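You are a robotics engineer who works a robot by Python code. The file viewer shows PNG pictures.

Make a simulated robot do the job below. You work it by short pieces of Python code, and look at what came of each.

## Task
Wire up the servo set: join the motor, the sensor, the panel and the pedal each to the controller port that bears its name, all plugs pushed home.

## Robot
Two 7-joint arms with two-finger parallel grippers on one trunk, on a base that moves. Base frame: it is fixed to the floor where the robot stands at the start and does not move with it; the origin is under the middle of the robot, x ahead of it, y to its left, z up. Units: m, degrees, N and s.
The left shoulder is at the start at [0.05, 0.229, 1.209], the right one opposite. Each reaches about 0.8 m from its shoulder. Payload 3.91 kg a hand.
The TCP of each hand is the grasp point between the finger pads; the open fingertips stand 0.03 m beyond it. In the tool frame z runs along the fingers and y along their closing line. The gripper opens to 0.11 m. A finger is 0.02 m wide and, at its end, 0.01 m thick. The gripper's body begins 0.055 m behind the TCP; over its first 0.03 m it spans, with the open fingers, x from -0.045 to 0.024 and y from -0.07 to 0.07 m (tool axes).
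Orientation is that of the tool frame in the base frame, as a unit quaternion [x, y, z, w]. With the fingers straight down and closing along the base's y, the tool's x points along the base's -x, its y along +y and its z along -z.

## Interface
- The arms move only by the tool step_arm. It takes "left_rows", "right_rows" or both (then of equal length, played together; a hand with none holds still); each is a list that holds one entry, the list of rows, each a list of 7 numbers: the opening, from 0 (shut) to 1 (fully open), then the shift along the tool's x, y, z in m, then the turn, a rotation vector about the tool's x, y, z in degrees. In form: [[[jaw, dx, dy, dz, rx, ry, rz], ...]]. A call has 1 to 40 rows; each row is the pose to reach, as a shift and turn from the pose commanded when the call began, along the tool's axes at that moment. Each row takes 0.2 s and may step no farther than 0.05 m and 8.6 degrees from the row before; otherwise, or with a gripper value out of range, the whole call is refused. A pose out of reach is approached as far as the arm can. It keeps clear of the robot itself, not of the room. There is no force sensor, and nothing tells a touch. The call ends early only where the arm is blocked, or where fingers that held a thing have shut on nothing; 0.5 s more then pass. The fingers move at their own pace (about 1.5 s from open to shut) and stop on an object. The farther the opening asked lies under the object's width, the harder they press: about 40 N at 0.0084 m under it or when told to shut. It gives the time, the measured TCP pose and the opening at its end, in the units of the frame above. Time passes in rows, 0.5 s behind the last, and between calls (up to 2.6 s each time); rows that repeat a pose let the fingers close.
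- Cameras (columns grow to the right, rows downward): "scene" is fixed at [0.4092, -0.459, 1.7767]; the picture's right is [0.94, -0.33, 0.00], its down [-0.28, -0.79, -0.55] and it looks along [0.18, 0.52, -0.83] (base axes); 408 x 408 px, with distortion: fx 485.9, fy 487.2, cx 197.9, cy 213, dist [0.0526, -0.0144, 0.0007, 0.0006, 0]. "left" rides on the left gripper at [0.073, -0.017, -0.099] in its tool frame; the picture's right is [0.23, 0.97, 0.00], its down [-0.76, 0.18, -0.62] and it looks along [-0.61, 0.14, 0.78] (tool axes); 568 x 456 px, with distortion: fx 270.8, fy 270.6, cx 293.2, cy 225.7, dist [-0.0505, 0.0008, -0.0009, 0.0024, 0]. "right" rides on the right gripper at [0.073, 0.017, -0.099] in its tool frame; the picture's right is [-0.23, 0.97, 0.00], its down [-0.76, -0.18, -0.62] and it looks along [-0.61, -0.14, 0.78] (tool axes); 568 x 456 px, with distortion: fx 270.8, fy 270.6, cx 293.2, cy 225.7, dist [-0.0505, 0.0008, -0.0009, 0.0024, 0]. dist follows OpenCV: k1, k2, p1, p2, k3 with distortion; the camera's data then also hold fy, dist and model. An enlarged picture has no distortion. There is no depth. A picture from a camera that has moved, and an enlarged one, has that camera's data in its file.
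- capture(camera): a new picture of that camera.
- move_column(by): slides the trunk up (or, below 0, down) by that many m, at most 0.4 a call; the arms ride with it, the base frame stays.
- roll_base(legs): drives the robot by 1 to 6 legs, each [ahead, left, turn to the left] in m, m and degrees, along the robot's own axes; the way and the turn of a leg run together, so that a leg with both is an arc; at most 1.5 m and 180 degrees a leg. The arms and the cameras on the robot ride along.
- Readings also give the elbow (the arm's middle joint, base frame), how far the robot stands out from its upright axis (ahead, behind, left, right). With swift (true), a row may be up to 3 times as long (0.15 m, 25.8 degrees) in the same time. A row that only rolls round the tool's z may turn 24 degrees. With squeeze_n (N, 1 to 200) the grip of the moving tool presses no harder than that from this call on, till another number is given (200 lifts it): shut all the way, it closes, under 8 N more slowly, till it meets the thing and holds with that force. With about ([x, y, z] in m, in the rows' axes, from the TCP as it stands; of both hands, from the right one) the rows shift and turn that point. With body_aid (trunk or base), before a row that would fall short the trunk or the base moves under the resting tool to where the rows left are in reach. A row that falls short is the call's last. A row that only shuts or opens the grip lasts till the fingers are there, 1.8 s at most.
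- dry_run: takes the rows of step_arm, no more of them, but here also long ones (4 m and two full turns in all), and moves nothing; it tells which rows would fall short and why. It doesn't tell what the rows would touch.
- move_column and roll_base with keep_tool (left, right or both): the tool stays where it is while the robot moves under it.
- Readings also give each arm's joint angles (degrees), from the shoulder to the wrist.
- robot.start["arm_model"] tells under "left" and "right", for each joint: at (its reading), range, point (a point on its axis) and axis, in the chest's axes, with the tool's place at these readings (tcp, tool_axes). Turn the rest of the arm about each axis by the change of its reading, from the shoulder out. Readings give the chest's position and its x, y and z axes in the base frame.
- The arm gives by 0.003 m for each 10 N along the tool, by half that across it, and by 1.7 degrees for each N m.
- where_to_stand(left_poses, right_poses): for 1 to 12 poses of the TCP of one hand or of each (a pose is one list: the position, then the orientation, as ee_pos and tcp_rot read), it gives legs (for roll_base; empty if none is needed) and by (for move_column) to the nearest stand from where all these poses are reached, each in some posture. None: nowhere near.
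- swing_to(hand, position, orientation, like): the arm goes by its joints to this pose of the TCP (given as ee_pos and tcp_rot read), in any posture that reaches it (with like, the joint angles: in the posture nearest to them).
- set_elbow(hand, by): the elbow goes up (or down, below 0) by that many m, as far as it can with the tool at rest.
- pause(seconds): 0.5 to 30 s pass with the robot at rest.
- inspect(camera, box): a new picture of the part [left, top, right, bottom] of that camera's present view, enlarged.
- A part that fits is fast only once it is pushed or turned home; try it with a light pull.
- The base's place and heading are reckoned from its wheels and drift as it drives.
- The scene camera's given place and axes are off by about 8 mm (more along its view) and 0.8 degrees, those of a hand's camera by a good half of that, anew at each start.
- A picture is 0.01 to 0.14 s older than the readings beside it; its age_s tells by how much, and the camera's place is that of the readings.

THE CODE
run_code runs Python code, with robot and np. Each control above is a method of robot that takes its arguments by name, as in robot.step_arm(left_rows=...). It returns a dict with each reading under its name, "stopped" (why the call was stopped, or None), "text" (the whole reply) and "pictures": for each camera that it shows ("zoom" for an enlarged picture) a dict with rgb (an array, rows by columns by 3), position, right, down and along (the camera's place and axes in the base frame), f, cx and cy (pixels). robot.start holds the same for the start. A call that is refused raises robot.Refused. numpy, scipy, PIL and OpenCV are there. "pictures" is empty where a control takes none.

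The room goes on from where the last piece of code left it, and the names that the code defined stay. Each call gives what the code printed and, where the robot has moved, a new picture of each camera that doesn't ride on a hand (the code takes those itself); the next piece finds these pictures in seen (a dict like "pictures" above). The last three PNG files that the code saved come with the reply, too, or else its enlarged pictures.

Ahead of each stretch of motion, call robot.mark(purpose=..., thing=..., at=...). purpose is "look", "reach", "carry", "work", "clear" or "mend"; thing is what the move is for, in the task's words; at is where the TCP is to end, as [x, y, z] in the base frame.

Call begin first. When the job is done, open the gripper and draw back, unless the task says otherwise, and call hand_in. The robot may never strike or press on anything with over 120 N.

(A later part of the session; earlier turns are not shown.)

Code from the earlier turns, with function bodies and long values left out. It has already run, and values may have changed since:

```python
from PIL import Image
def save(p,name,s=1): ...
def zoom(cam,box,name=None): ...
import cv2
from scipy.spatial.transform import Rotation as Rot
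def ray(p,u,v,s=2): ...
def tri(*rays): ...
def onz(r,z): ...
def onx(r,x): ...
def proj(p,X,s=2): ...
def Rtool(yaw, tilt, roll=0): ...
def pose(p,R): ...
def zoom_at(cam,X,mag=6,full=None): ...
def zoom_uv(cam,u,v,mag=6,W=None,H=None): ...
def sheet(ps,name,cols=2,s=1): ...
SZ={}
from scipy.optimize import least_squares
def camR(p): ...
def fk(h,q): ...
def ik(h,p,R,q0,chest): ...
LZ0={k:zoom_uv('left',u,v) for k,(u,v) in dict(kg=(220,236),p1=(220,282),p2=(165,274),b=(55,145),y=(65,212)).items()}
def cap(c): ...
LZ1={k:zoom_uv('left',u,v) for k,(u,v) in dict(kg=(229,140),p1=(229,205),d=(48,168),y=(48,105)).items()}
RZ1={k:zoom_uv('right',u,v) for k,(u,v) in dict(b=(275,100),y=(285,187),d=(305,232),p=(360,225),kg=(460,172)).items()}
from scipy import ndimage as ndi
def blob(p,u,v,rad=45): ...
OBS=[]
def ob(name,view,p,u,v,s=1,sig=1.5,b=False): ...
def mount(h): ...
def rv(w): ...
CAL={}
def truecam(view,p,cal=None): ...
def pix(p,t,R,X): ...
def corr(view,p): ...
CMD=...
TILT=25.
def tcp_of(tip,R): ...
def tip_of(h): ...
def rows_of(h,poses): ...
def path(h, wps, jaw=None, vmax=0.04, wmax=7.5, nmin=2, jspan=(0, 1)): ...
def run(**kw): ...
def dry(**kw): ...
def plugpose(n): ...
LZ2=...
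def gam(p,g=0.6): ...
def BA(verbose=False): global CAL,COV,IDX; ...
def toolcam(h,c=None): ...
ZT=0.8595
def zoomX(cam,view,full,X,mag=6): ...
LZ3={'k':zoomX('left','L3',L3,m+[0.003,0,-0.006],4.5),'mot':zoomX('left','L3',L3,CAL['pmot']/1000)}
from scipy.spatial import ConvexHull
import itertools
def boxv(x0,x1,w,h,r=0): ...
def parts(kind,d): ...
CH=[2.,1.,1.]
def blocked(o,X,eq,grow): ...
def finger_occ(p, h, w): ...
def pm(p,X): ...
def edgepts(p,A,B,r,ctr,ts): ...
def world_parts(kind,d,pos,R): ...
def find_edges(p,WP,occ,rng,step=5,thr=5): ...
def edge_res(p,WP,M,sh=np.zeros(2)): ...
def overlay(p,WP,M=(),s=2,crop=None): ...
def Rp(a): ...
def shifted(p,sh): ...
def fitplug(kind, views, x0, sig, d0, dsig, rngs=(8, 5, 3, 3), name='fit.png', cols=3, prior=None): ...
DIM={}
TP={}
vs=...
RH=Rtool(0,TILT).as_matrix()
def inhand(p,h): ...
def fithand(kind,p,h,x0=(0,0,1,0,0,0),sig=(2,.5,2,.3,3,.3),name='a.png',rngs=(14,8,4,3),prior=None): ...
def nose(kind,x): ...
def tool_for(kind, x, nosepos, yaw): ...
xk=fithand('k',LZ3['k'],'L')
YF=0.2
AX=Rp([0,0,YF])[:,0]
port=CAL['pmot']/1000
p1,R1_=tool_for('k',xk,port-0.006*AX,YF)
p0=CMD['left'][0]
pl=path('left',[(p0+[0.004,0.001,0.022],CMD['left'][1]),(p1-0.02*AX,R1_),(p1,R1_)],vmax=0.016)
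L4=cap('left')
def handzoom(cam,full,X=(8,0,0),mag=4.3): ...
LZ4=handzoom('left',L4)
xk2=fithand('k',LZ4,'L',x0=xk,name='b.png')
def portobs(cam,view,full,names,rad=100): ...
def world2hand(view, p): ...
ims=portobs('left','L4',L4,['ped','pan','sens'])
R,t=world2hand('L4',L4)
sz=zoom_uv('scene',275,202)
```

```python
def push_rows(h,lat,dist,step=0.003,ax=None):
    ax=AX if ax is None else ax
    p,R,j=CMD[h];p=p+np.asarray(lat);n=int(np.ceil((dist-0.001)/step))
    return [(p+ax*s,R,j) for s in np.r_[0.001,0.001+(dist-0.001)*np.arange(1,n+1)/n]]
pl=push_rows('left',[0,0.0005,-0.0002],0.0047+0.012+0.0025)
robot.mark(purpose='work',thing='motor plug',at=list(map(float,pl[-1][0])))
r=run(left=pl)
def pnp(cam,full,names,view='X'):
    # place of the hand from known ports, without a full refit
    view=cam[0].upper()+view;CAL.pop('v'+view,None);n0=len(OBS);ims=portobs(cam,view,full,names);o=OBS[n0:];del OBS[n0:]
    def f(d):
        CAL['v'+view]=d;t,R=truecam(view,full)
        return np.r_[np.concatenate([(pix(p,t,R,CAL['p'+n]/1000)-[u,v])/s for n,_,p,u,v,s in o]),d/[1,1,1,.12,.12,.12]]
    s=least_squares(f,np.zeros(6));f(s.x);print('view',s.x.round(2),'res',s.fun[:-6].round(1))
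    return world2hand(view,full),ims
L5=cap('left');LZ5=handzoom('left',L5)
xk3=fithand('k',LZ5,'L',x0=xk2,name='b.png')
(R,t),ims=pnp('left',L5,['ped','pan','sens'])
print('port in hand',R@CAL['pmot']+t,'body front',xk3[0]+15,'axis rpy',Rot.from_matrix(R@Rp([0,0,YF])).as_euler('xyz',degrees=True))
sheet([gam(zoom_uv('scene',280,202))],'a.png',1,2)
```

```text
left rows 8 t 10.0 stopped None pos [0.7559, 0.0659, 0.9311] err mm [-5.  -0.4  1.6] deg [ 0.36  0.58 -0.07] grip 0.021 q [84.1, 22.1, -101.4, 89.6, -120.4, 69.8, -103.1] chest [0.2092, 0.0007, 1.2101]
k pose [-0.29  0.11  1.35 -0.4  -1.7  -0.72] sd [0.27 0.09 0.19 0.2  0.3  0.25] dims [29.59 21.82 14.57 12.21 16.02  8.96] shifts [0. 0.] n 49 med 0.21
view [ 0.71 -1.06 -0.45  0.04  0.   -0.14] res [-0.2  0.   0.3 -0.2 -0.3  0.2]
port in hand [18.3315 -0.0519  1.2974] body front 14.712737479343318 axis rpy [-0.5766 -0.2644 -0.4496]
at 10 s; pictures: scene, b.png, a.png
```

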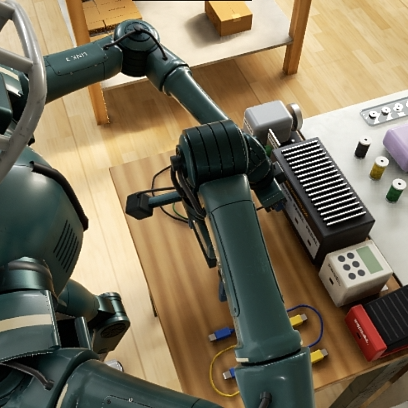

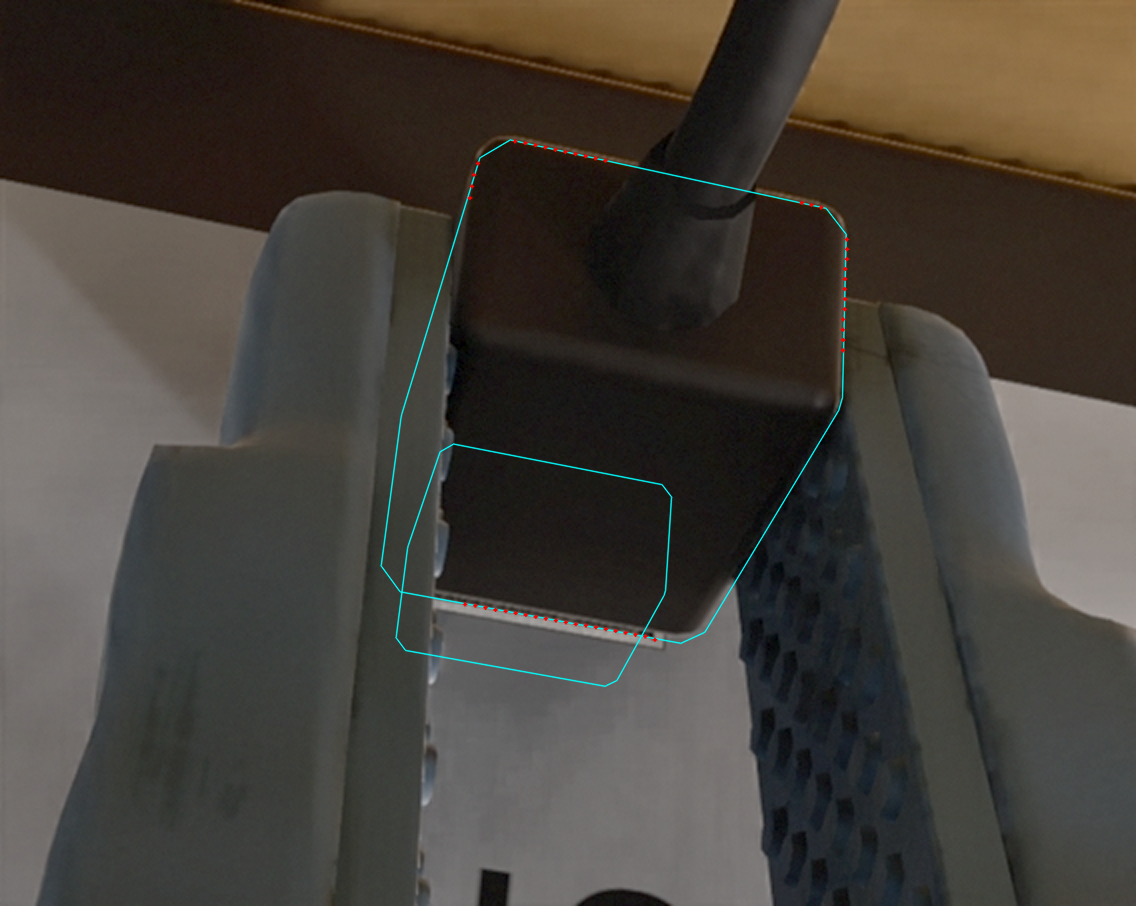

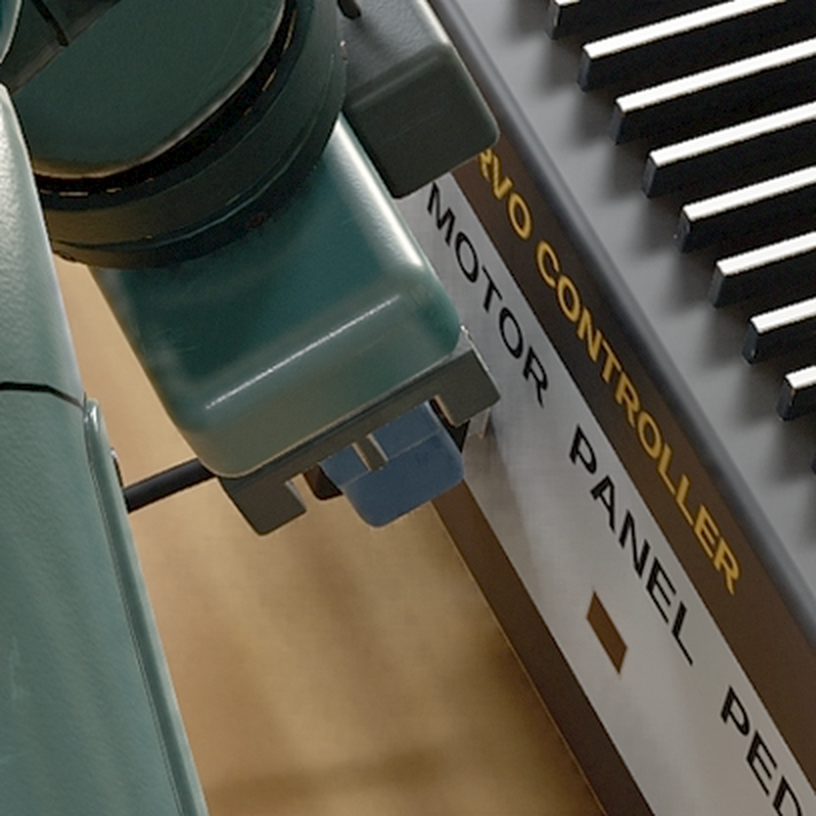

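```python
def nudge(h,d,w=(0,0,0),n=2,jaw=None):
    # shift the fingertips by d and turn about them by w (base axes, degrees)
    p,R,j=CMD[h];tip=tip_of(h);out=[]
    for s in np.arange(1,n+1)/n:
        Q=Rot.from_rotvec(np.radians(w)*s)*R;out.append((tcp_of(tip+np.asarray(d)*s,Q),Q,j if jaw is None else jaw))
    return out
r=run(left=nudge('left',0.004*AX,(0,-0.5,0),3))
def check(cam,port,names,name='b.png'):
    F=cap(cam);z=handzoom(cam,F);(R,t),ims=pnp(cam,F,names)
    print('port in hand',R@CAL['p'+port]+t,'axis rpy',Rot.from_matrix(R@Rp([0,0,YF])).as_euler('xyz',degrees=True))
    sheet([gam(z)],name,1,2);return F,z
L6,LZ6=check('left','mot',['ped','pan','sens'])
sheet([gam(zoom_uv('scene',280,202))],'a.png',1,2)
```

```text
left rows 3 t 10.7 stopped None pos [0.7609, 0.0651, 0.9307] err mm [-3.8 -1.2  1.3] deg [0.06 0.82 0.22] grip 0.021 q [84.0, 22.0, -101.3, 88.8, -120.4, 69.3, -103.6] chest [0.209, 0.0002, 1.2104]
view [-0.38 -1.01  0.44  0.04 -0.01 -0.06] res [ 0.  -0.1 -0.1 -0.   0.   0.1]
port in hand [14.223   0.0063  1.3078] axis rpy [-0.5599 -0.142  -0.7345]
at 11 s; pictures: scene, b.png, a.png
```

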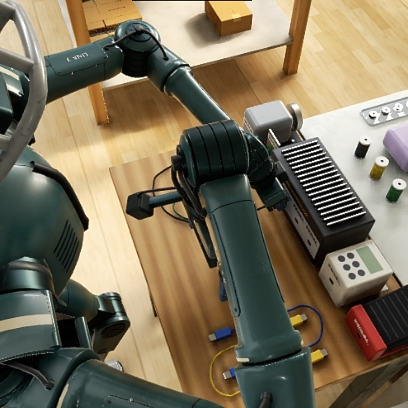

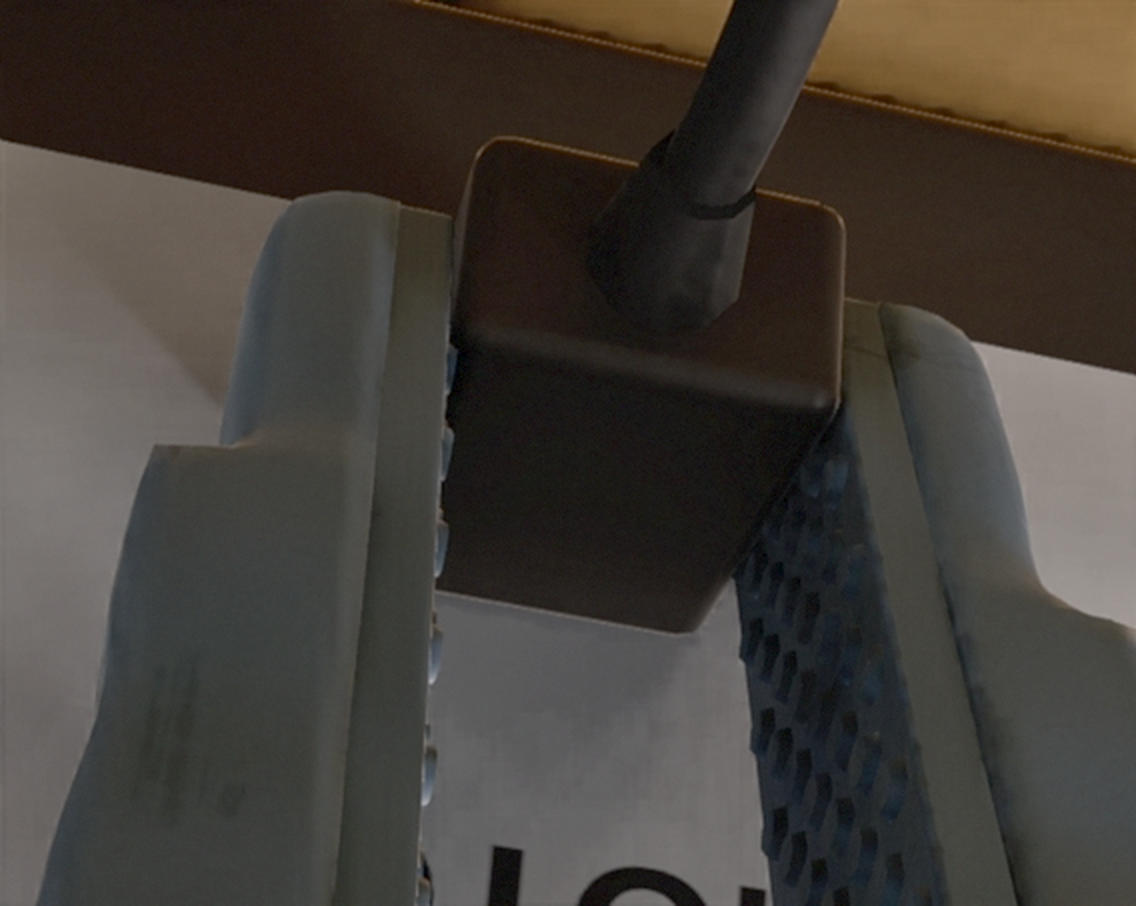

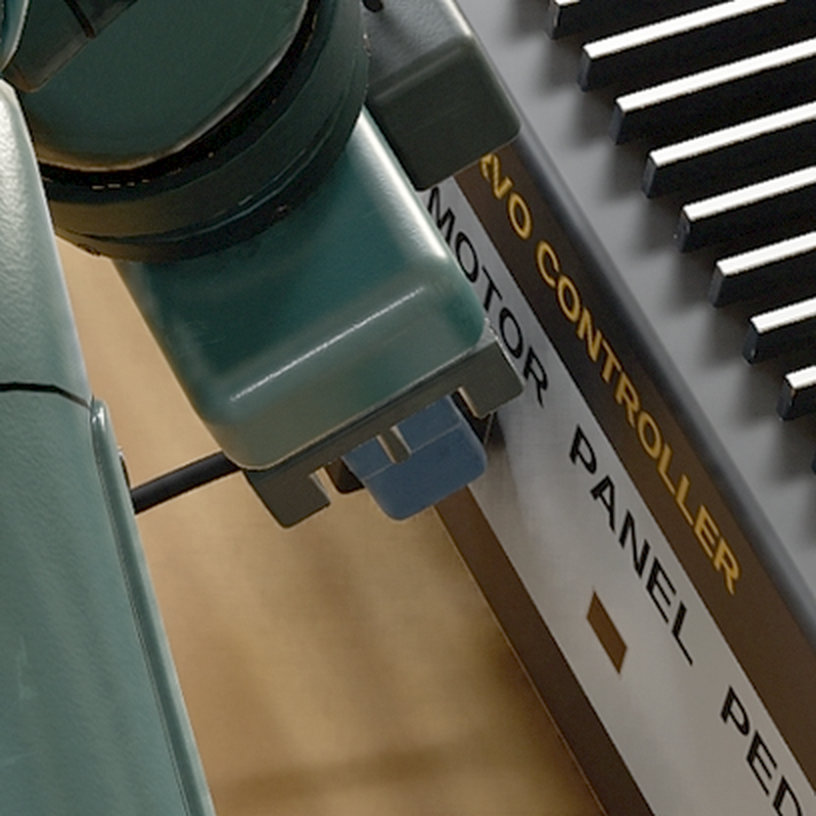

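```python
r=run(left=nudge('left',-0.0073*AX,(0,0.8,0),3))
L7,LZ7=check('left','mot',['ped','pan','sens'])
save(L7,'l.png',2)
zg=zoomX('left','LX',L7,TP['g'][:3]/1000+[0.005,0,0],3)
xg,_=fitplug('g',[(corr('LX',zg),[],0.01)],TP['g'],[2,2,.2,1,.3,2],DIM['g'],[.01]*6,name='a.png')
```

```text
left rows 3 t 11.5 stopped None pos [0.7608, 0.065, 0.9305] err mm [ 3.  -1.3  0.9] deg [ 0.09 -0.31  0.1 ] grip 0.021 q [84.1, 22.2, -101.4, 89.5, -121.1, 69.4, -102.9] chest [0.2112, 0.0005, 1.2095]
view [ 0.22 -0.38  0.55  0.11 -0.02 -0.1 ] res [-0.1  0.   0.1 -0.4 -0.1  0.4]
port in hand [13.945  -0.0042  1.3243] axis rpy [-0.5194  0.1892 -0.7213]
g pose [688.07 117.41 865.64  -1.68  -0.1    2.21] sd [0.08 0.11 0.17 0.55 0.28 0.19] dims [29.32 12.7  12.69 14.    3.23  3.5 ] shifts [ 0. -0.] n 134 med 0.35
at 12 s; pictures: scene, b.png, l.png, a.png
```

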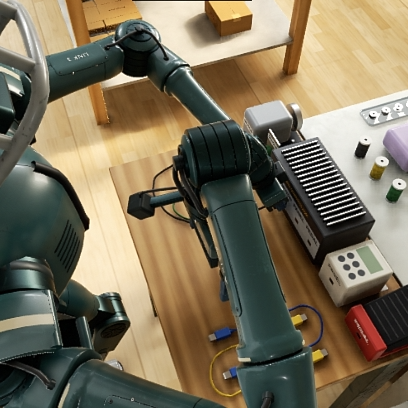

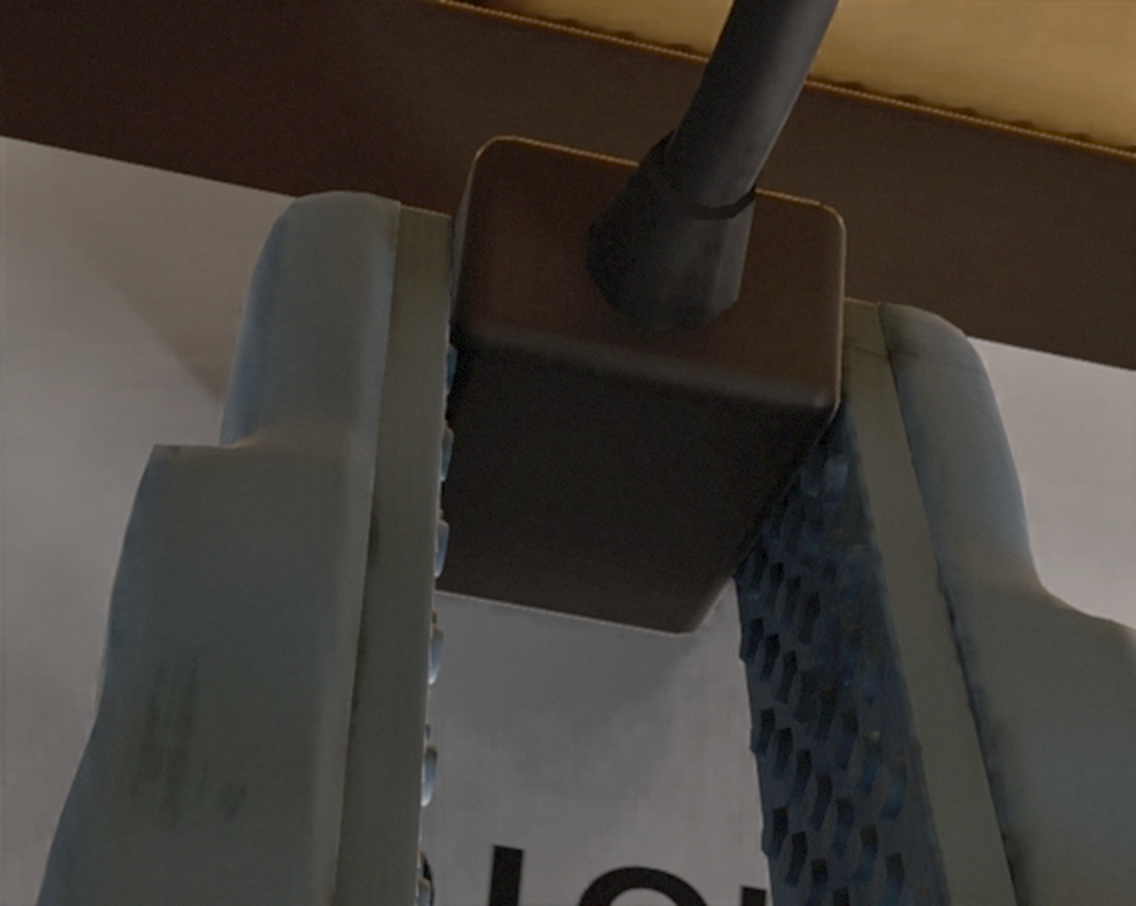

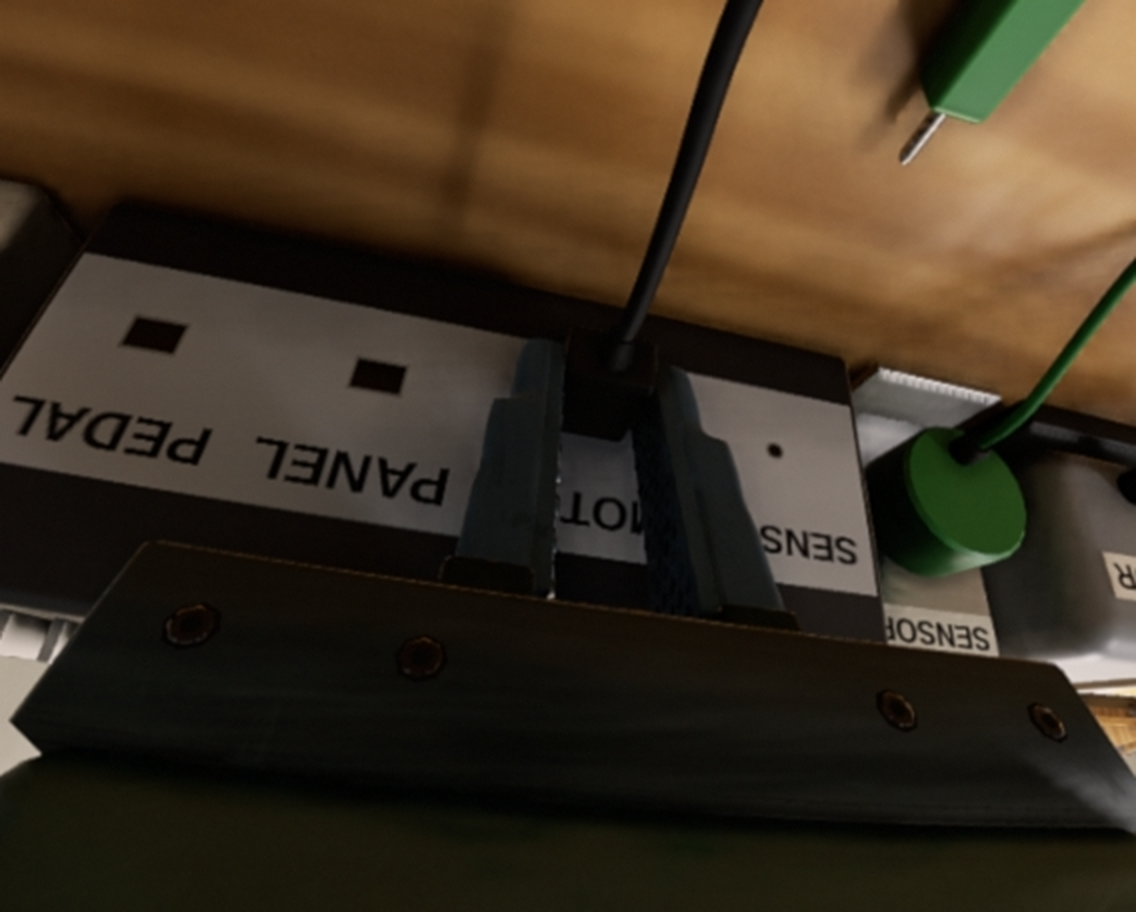

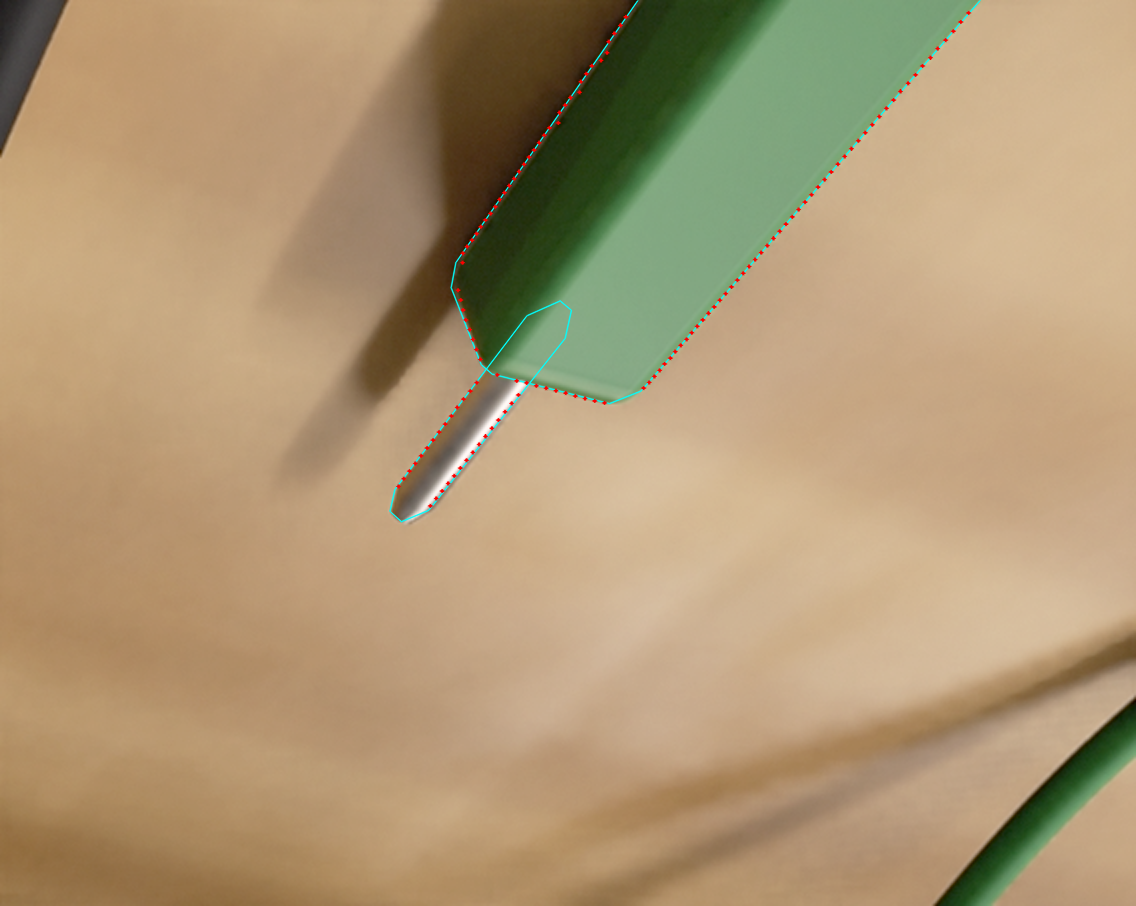

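```python
CMD['left'][0]=CMD['left'][0]+[0.0011,-0.0004,0.0001]
def release(h,jaw,back=0.001):
    p,R,_=CMD[h];return [(p+back*AX,R,0.0),(p+back*AX,R,jaw)]
p0,R0_,_=CMD['left']
up=p0-R0_.apply([0,0,0.028])
robot.mark(purpose='clear',thing='motor plug',at=list(map(float,up)))
r=run(left=[(p0,R0_,0.31)])
Rg=Rtool(2.3,TILT);g=tcp_of([0.6872,0.1174,ZT+0.0060],Rg)
pl=path('left',[(up,R0_),(g+[-0.008,0,0.04],Rg),(g,Rg)],jaw=0.26,vmax=0.02,jspan=(0.4,1))
robot.mark(purpose='reach',thing='sensor plug',at=list(map(float,g)))
r=run(left=pl)
L8=cap('left');save(L8,'l.png',2);LZ8=handzoom('left',L8,mag=5)
q=inhand(LZ8,'L');xg,_=fitplug('g',[(q,finger_occ(q,'L',28),0.01)],[0.5,0,0.4,0,0,0],[2,2,2,1,1,2],DIM['g'],[.01]*6,rngs=(14,8,4,3),name='a.png')
```

```text
left rows 1 t 12.1 stopped None pos [0.7593, 0.0652, 0.9312] err mm [ 0.4 -0.7  1.5] deg [-0.25 -0.2   0.03] grip 0.0342 q [84.0, 22.4, -101.3, 89.7, -120.9, 69.1, -102.8] chest [0.2107, 0.0004, 1.2095]
left rows 12 t 15.0 stopped None pos [0.6742, 0.1159, 0.8937] err mm [-0.3 -1.   1. ] deg [0.17 0.16 0.09] grip 0.028 q [80.2, 34.9, -106.0, 110.6, -131.9, 71.3, -90.1] chest [0.2107, 0.0004, 1.2095]
g pose [ 0.98 -0.03  0.44 -0.81  0.17  0.31] sd [0.28 0.05 0.19 0.27 0.27 0.09] dims [29.32 12.7  12.69 14.    3.23  3.5 ] shifts [ 0. -0.] n 99 med 0.33
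at 15 s; pictures: scene, l.png, a.png
```

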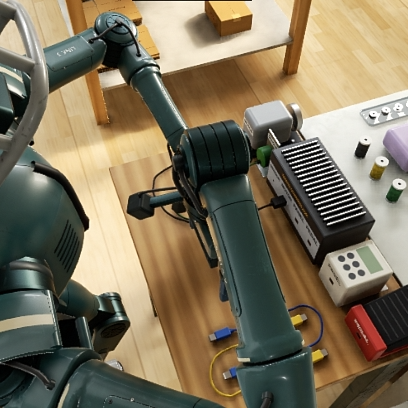

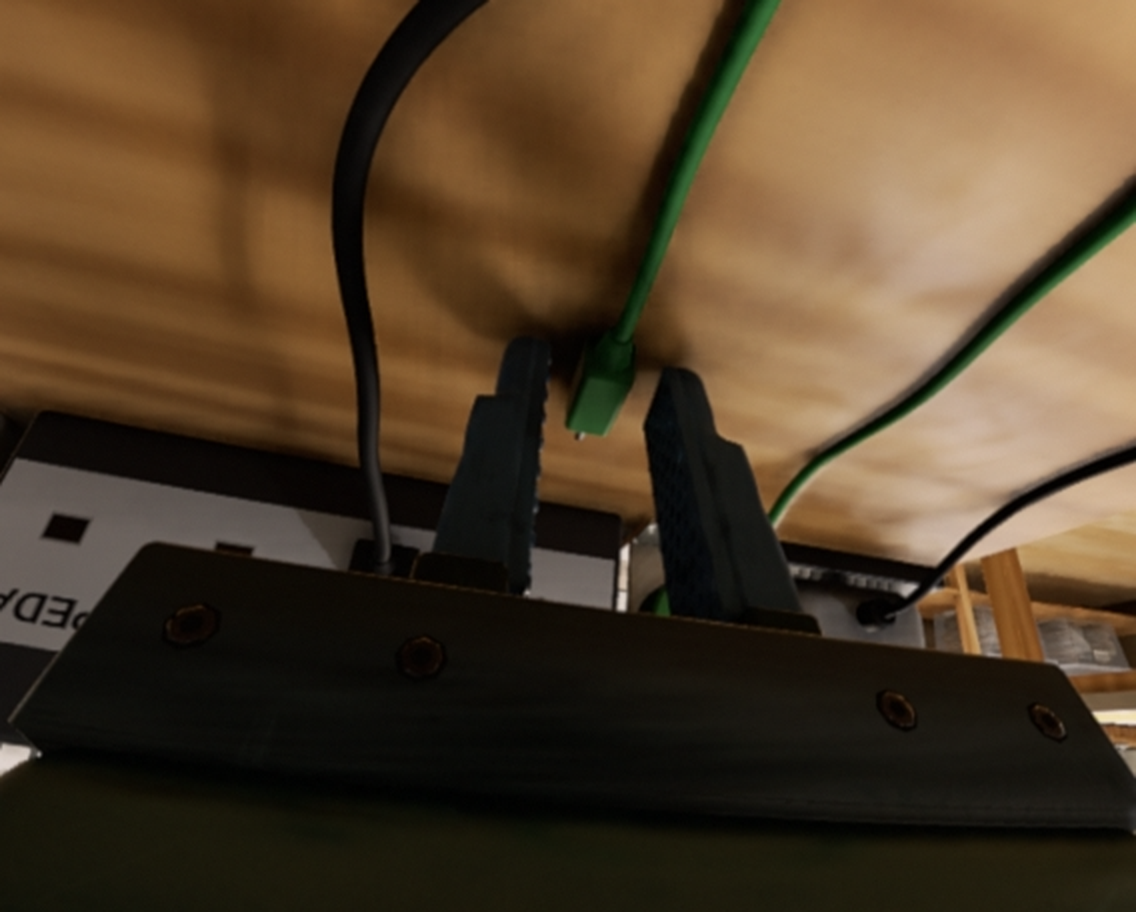

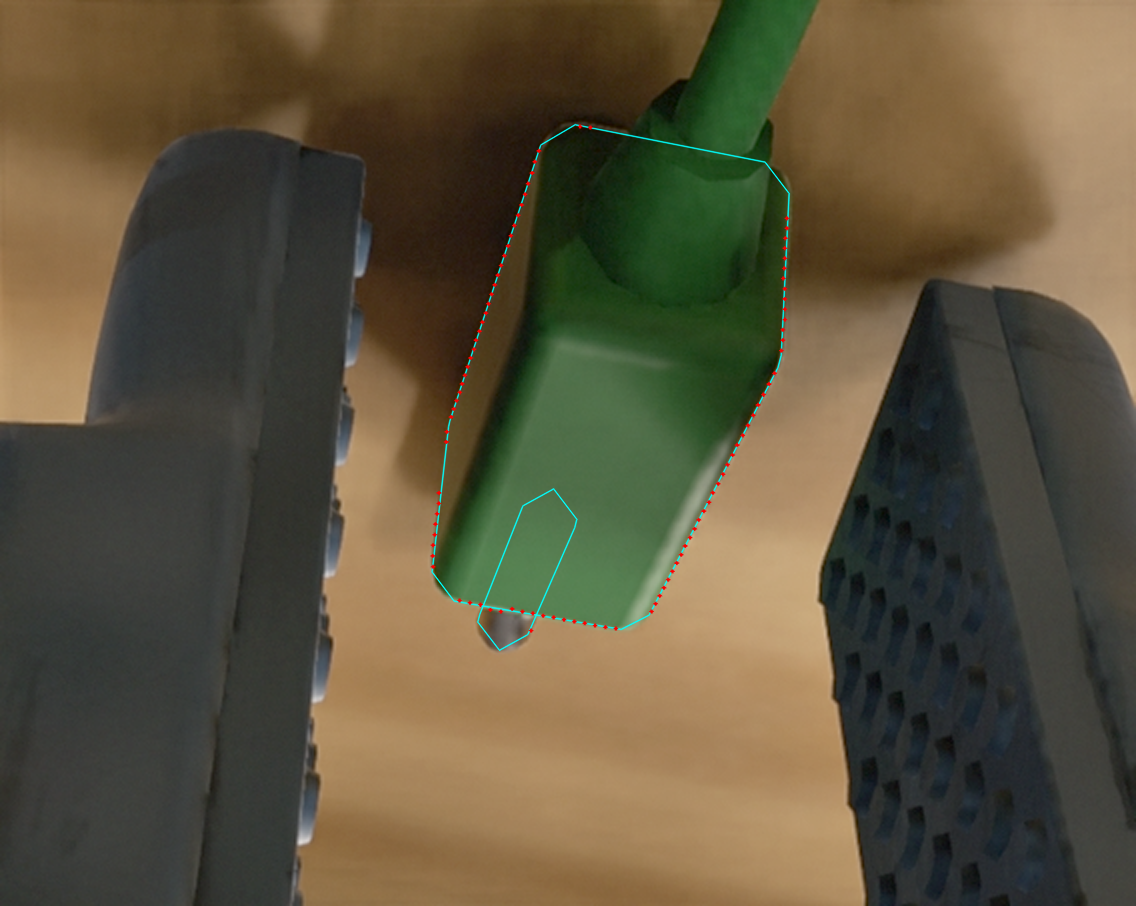

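```python
p0,R0_,_=CMD['left']
r=run(left=[(p0,R0_,0.0)])
assert 0.010<r['left_grip_width']<0.014
xg0=np.array([0.9,0,0.45,0,0,0])
p1,R1_=tool_for('g',xg0,CAL['psens']/1000-0.007*AX,YF)
pl=path('left',[(p0+[0.004,0.0005,0.022],R0_),(p1-0.02*AX,R1_),(p1,R1_)],vmax=0.016)
robot.mark(purpose='carry',thing='sensor plug',at=list(map(float,p1)))
r=run(left=pl)
L9=cap('left');save(L9,'l.png',2);LZ9=handzoom('left',L9,mag=5)
xg2=fithand('g',LZ9,'L',x0=xg,name='b.png',sig=(1,.5,1,.5,2,.5));print(nose('g',xg),nose('g',xg2))
sheet([gam(handzoom('left',L9,(30,0,0),6)),gam(zoom_uv('scene',268,182))],'a.png',2,1.5)
```

```text
left rows 1 t 15.7 stopped None pos [0.6742, 0.1159, 0.8937] err mm [-0.3 -1.   1. ] deg [0.17 0.16 0.09] grip 0.0116 q [80.2, 34.9, -106.0, 110.6, -131.9, 71.3, -90.1] chest [0.2107, 0.0004, 1.2095]
left rows 8 t 17.7 stopped None pos [0.7369, 0.1237, 0.9322] err mm [-0.5 -0.5  1.5] deg [-0.02 -0.18 -0.09] grip 0.0116 q [84.6, 33.9, -102.4, 100.2, -122.7, 67.7, -104.0] chest [0.2107, 0.0004, 1.2095]
g pose [ 0.39 -0.31  0.95 -0.68  0.4  -0.22] sd [0.48 0.1  0.34 0.43 0.48 0.18] dims [29.32 12.7  12.69 14.    3.23  3.5 ] shifts [-0.  0.] n 21 med 0.28
[29.6373  0.1196  0.3485] [29.0465 -0.4187  0.7455]
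at 18 s; pictures: scene, l.png, b.png, a.png
```

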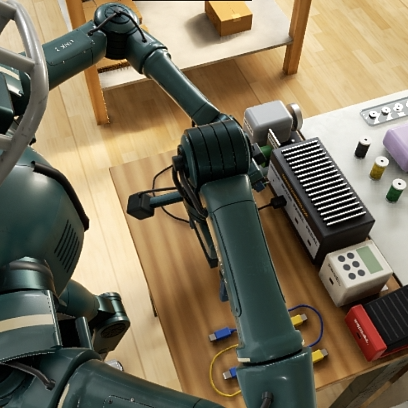

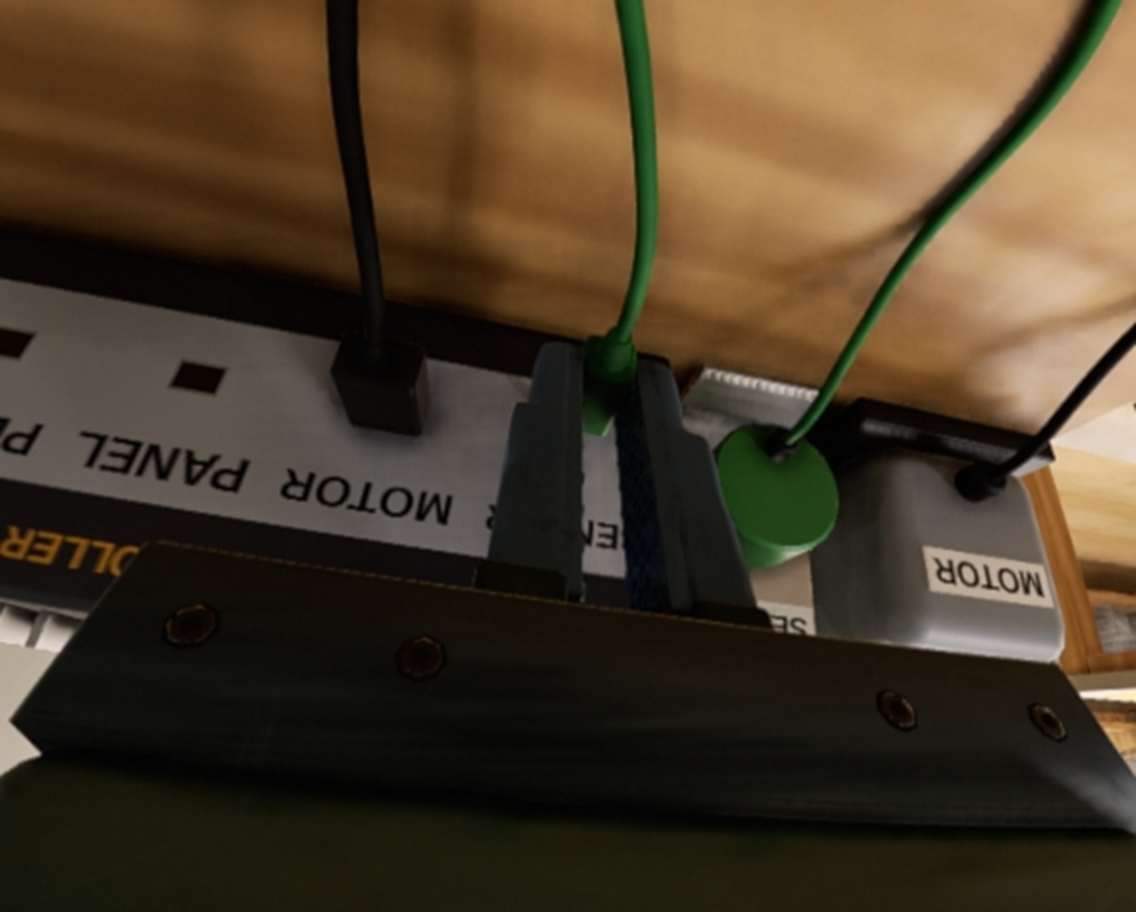

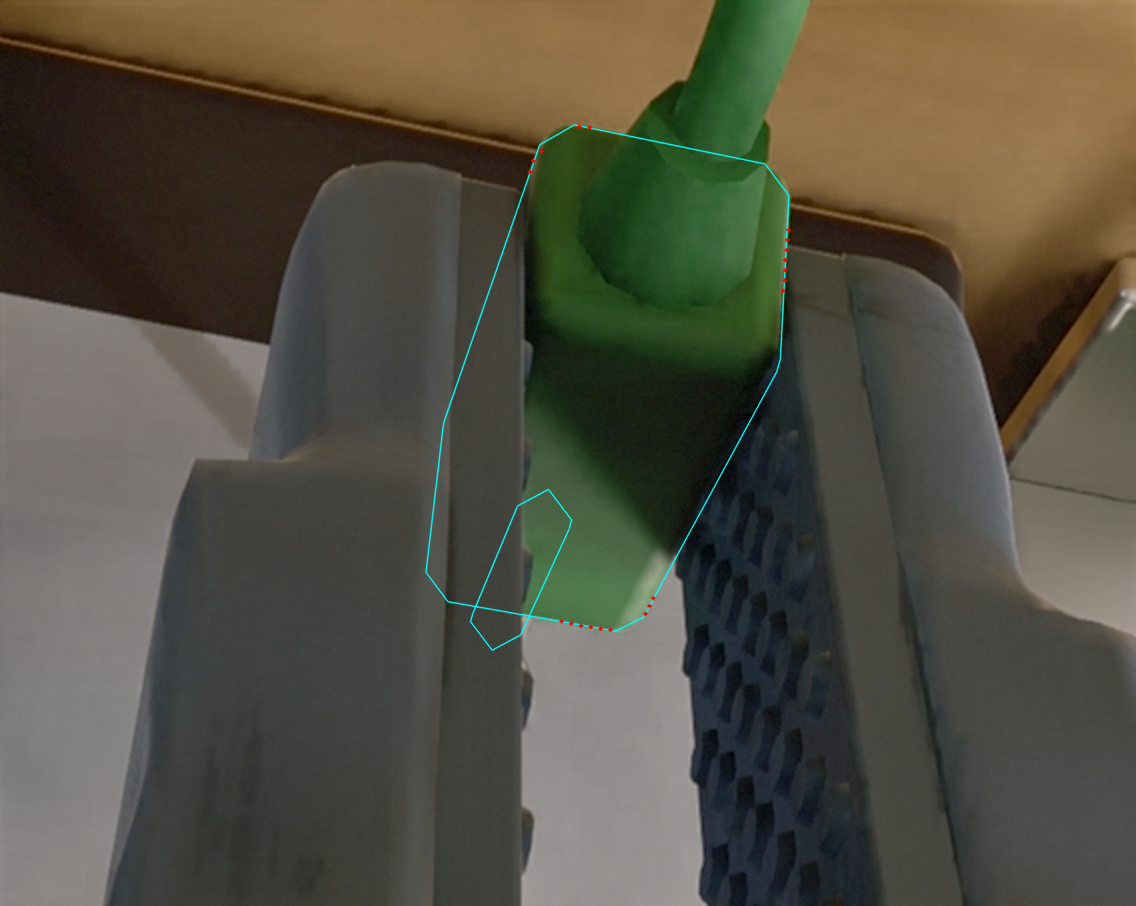

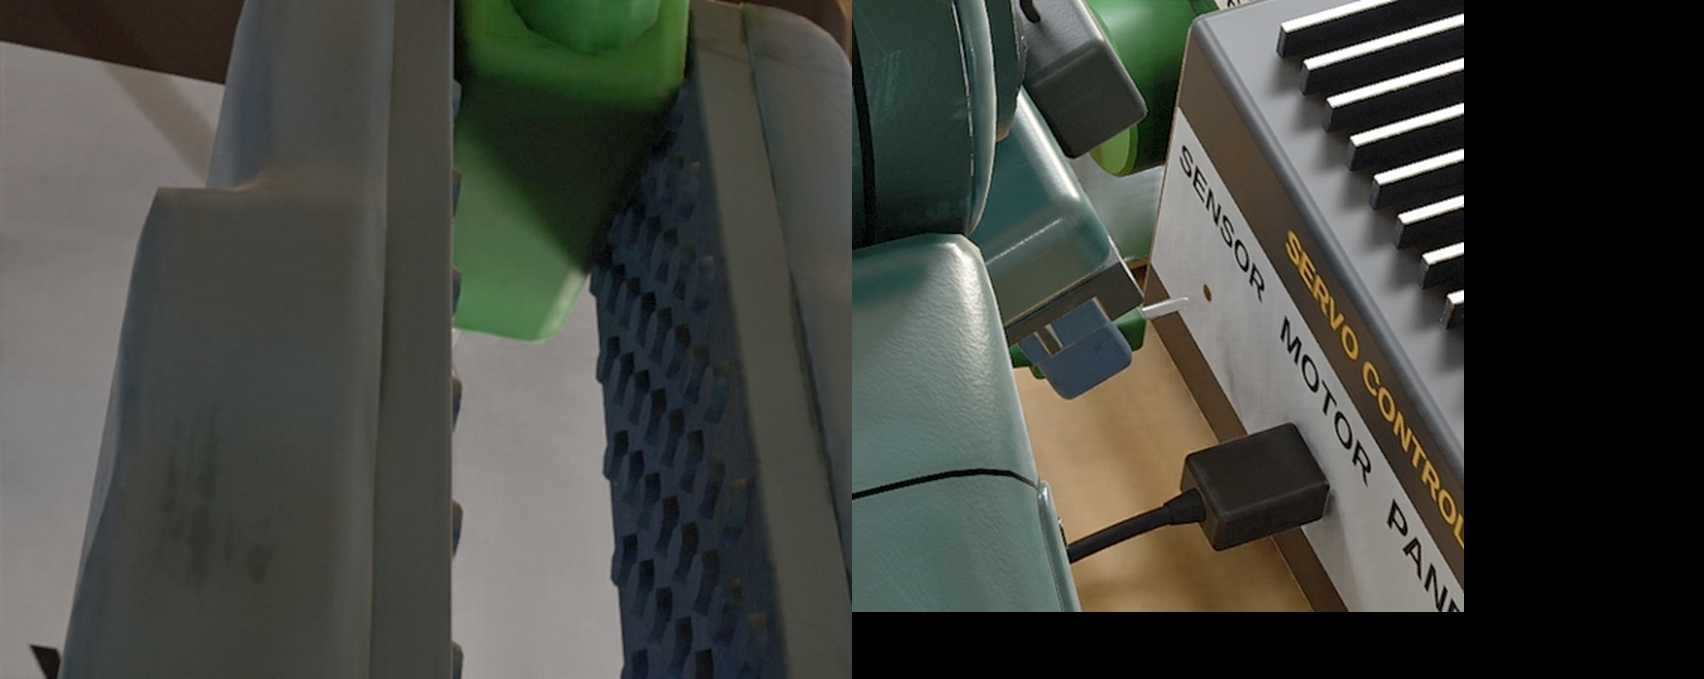

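```python
def projv(p,X):
    c=(X-p['position'])@camR(p);x=c[...,0]/c[...,2];y=c[...,1]/c[...,2]
    if 'dist' in p:
        k1,k2,p1,p2,k3=p['dist']; r2=x*x+y*y; k=1+k1*r2+k2*r2*r2
        x,y=x*k+2*p1*x*y+p2*(r2+2*x*x), y*k+p1*(r2+2*y*y)+2*p2*x*y
    return np.stack([x*p['f']+p['cx'],y*p.get('fy',p['f'])+p['cy']],-1)
def face(y,z):
    a,b=CAL['pped'],CAL['psens'];y,z=np.broadcast_arrays(np.asarray(y,float),np.asarray(z,float))
    return np.stack([a[0]+(y-a[1])*(b[0]-a[0])/(b[1]-a[1]),y,z],-1)/1000
def rect(p,y0,y1,z0,z1,res=0.2):
    Y,Z=np.meshgrid(np.arange(y1,y0-1e-6,-res),np.arange(z1,z0-1e-6,-res));U=projv(p,face(Y,Z)).astype(np.float32)
    return cv2.remap(p['rgb'],U[...,0],U[...,1],cv2.INTER_CUBIC)
def match(ref,cur,y,z,hw,hh,m=4,res=0.2):
    G=lambda a:ndi.gaussian_filter(a.astype(np.float32).mean(2),2)
    T=G(rect(ref,y-hw,y+hw,z-hh,z+hh));I=G(rect(cur,y-hw-m,y+hw+m,z-hh-m,z+hh+m))
    C=cv2.matchTemplate(I,T,cv2.TM_CCOEFF_NORMED);j,i=np.unravel_index(C.argmax(),C.shape)
    if not(0<i<C.shape[1]-1 and 0<j<C.shape[0]-1): return 0,0,0
    sp=lambda a,b,c:0.5*(a-c)/(a-2*b+c)
    return m-(i+sp(*C[j,i-1:i+2]))*res,m-(j+sp(*C[j-1:j+2,i]))*res,C[j,i]
sheet([gam(dict(rgb=rect(corr(v,p),-90,165,860,970))) for v,p in(('L4',L4),('L9',L9))],'a.png',1)
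```

```text
at 18 s; pictures: a.png
```

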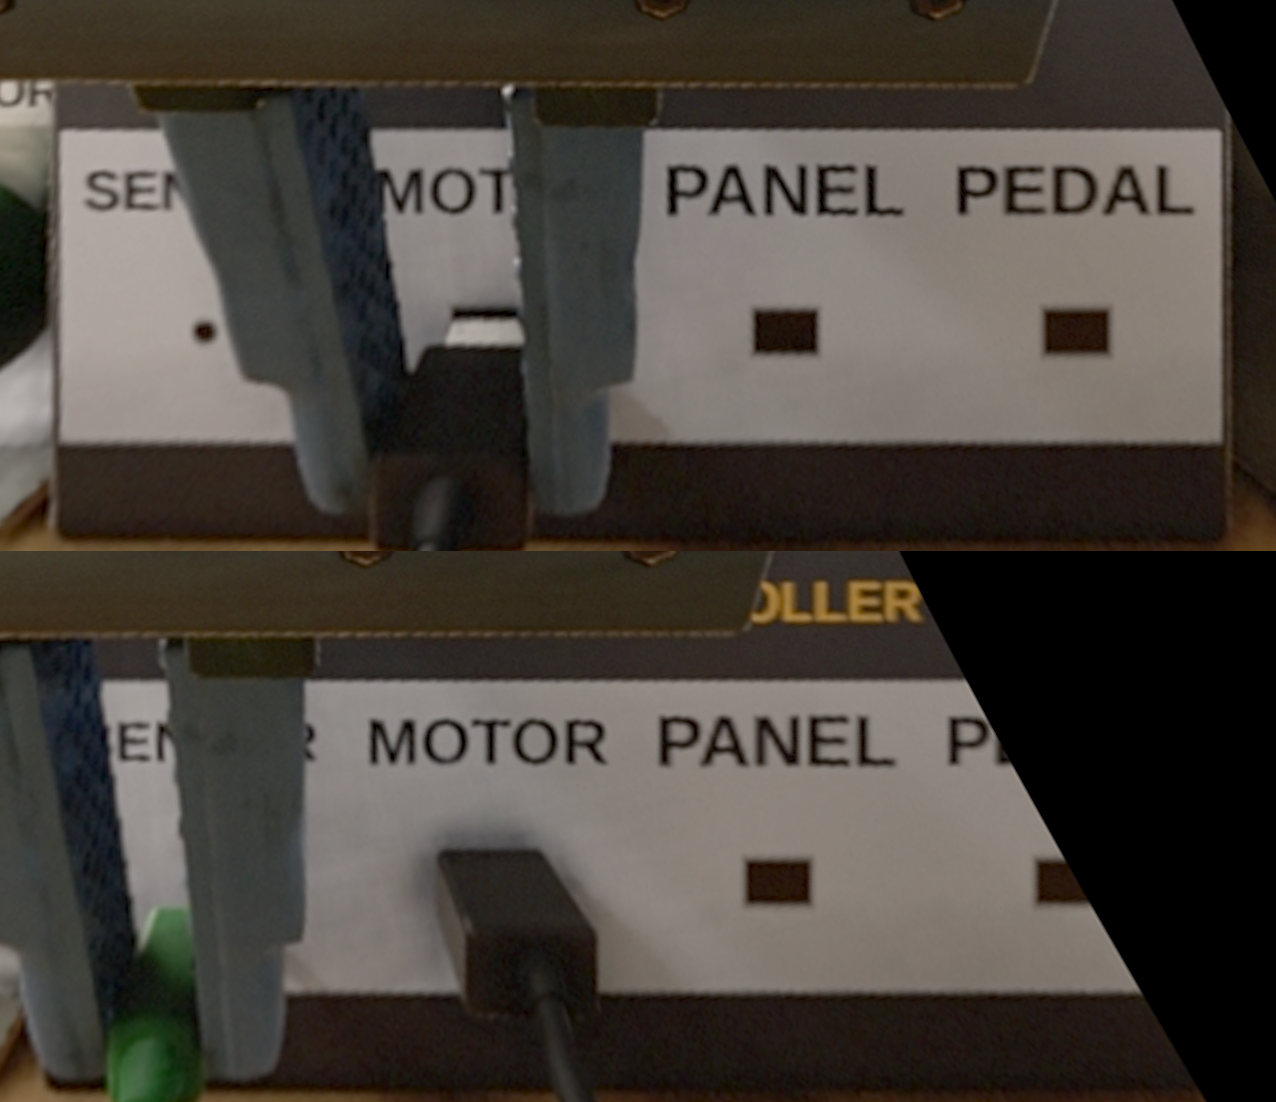

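```python
REF=corr('L4',L4)
PATCH=[(136.5,932,4,6),(143,932,6,6),(75,932,9,6),(24,932,10,7),(-5,932,12,7),(-30,932,5,7),(-42,932,10,7),(-64,932,11,7),(8.2,904,9,7),(-50,904,9,7),(124.4,904,3.5,3.5)]
def reg(h,full,patches=None,thr=0.9,view='X'):
    view=h+view;CAL['v'+view]=np.zeros(6)
    for it in range(2):
        cur=corr(view,full);C=[]
        for y,z,hw,hh in (patches or PATCH):
            dy,dz,sc=match(REF,cur,y,z,hw,hh)
            if sc>thr: C.append((face(y,z),projv(cur,face(y+dy,z+dz)),y,z,sc))
        def f(d):
            CAL['v'+view]=d;q=corr(view,full)
            return np.r_[np.concatenate([(projv(q,c[0])-c[1])/0.15 for c in C]),d/[1,1,1,.12,.12,.12]]
        s=least_squares(f,CAL['v'+view].copy(),loss='soft_l1');f(s.x)
    print('view',s.x.round(2),[(c[2],c[3]) for c in C],'res',s.fun[:-6].round(1))
    return world2hand(view,full)
def rep(R,t,port):
    a=R@CAL['p'+port]+t;print(port,'in hand',a,'axis rpy',Rot.from_matrix(R@Rp([0,0,YF])).as_euler('xyz',degrees=True));return a
R,t=reg('L',L9);a=rep(R,t,'sens')
zs=zoom_uv('scene',268,182);q=corr('S',zs)
im=cv2.resize(gam(zs,0.9),None,fx=10,fy=10,interpolation=cv2.INTER_CUBIC)
for X,c in [(R.T@(nose('g',xg0)-t),(255,0,0)),(R.T@(nose('g',xg0)-[12,0,0]-t),(255,0,0)),(CAL['psens'],(0,255,255))]:
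    cv2.drawMarker(im,tuple(int(v) for v in proj(q,X/1000,10)),c,markerSize=14)
Image.fromarray(im[1700:2400,1700:2600]).save('a.png')
for F in (L6,L7): rep(*reg('L',F),'mot')
```

```text
view [-0.22 -1.36  0.01  0.02 -0.02 -0.03] [(136.5, 932), (75, 932), (24, 932), (-5, 932), (8.2, 904)] res [-0.1  0.1 -0.1 -0.4 -0.3  0.1 -0.5  0.3  1.6 -0.2]
sens in hand [36.1011  0.5913 -0.0515] axis rpy [0.0301 0.308  0.1267]
view [-0.49 -0.8   0.36 -0.02 -0.05 -0.12] [(136.5, 932), (143, 932), (75, 932), (24, 932), (-5, 932), (-30, 932), (-42, 932), (8.2, 904), (-50, 904), (124.4, 904)] res [-0.3  0.   0.1  0.2  0.6 -0.2 -0.1  0.   0.1 -0.3 -0.4 -0.3 -0.2  0.2  0.2  0.3  0.1  0.2 -0.2 -0. ]
mot in hand [14.2541  0.0211  1.3135] axis rpy [-0.5041 -0.1007 -0.6714]
view [ 0.14 -0.39  0.39  0.1  -0.08 -0.12] [(136.5, 932), (143, 932), (75, 932), (24, 932), (-5, 932), (-30, 932), (-42, 932), (8.2, 904), (-50, 904), (124.4, 904)] res [-0.2  0.1  0.1  0.2  0.6 -0.2 -0.1 -0.   0.1 -0.3 -0.4 -0.4 -0.2  0.1  0.2  0.3  0.2  0.3 -0.3  0. ]
mot in hand [13.9472  0.0395  1.3478] axis rpy [-0.513  0.249 -0.711]
at 18 s; pictures: a.png
```

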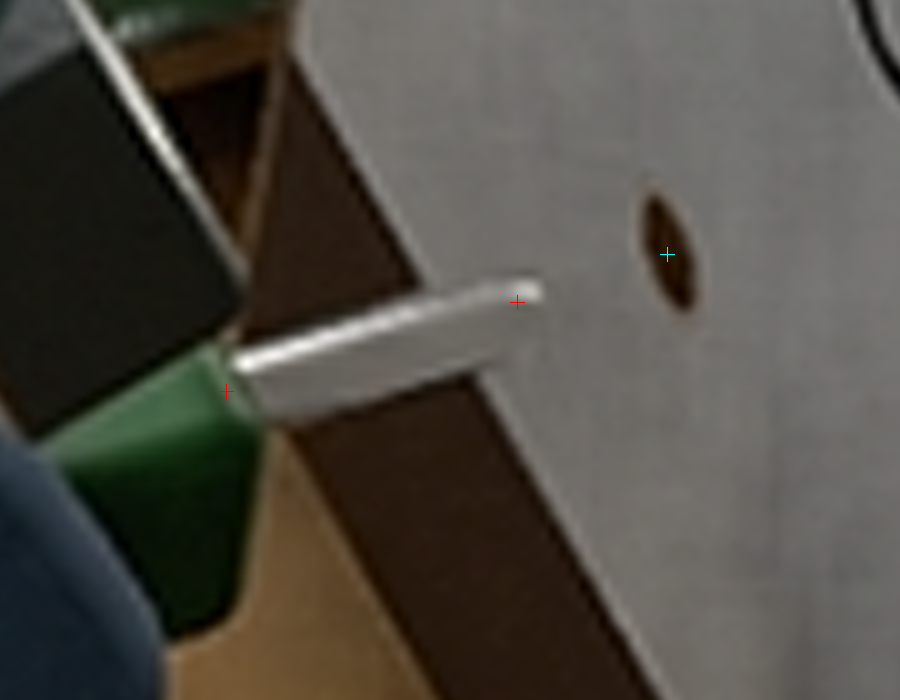

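```python
robot.mark(purpose='work',thing='sensor plug',at=list(map(float,CMD['left'][0]+0.0202*AX)))
r=run(left=push_rows('left',[0,0.00085,-0.0003],0.0105))
F=cap('left');a=rep(*reg('L',F),'sens')
if a[0]<27.3:
    r=run(left=nudge('left',(0.0097+0.0055)*AX,(0,-0.4,0),5))
    F=cap('left');a=rep(*reg('L',F),'sens')
sheet([gam(handzoom('left',F,mag=5))],'b.png',1,2)
sheet([gam(zoom_uv('scene',268,182))],'a.png',1,2)
```

```text
left rows 5 t 19.0 stopped None pos [0.7467, 0.1254, 0.9324] err mm [-1.2  0.3  2. ] deg [-0.05 -0.18  0.02] grip 0.0116 q [84.6, 33.2, -102.2, 97.9, -121.9, 67.0, -105.5] chest [0.2104, 0.0012, 1.2088]
view [-0.14 -1.1  -0.09  0.05 -0.03 -0.02] [(75, 932), (24, 932), (-5, 932), (8.2, 904)] res [-0.3 -0.1 -0.1 -0.1 -0.6  0.2  1.7  0. ]
sens in hand [27.3035 -0.0685  0.2009] axis rpy [0.0457 0.2716 0.0343]
at 19 s; pictures: scene, b.png, a.png
```

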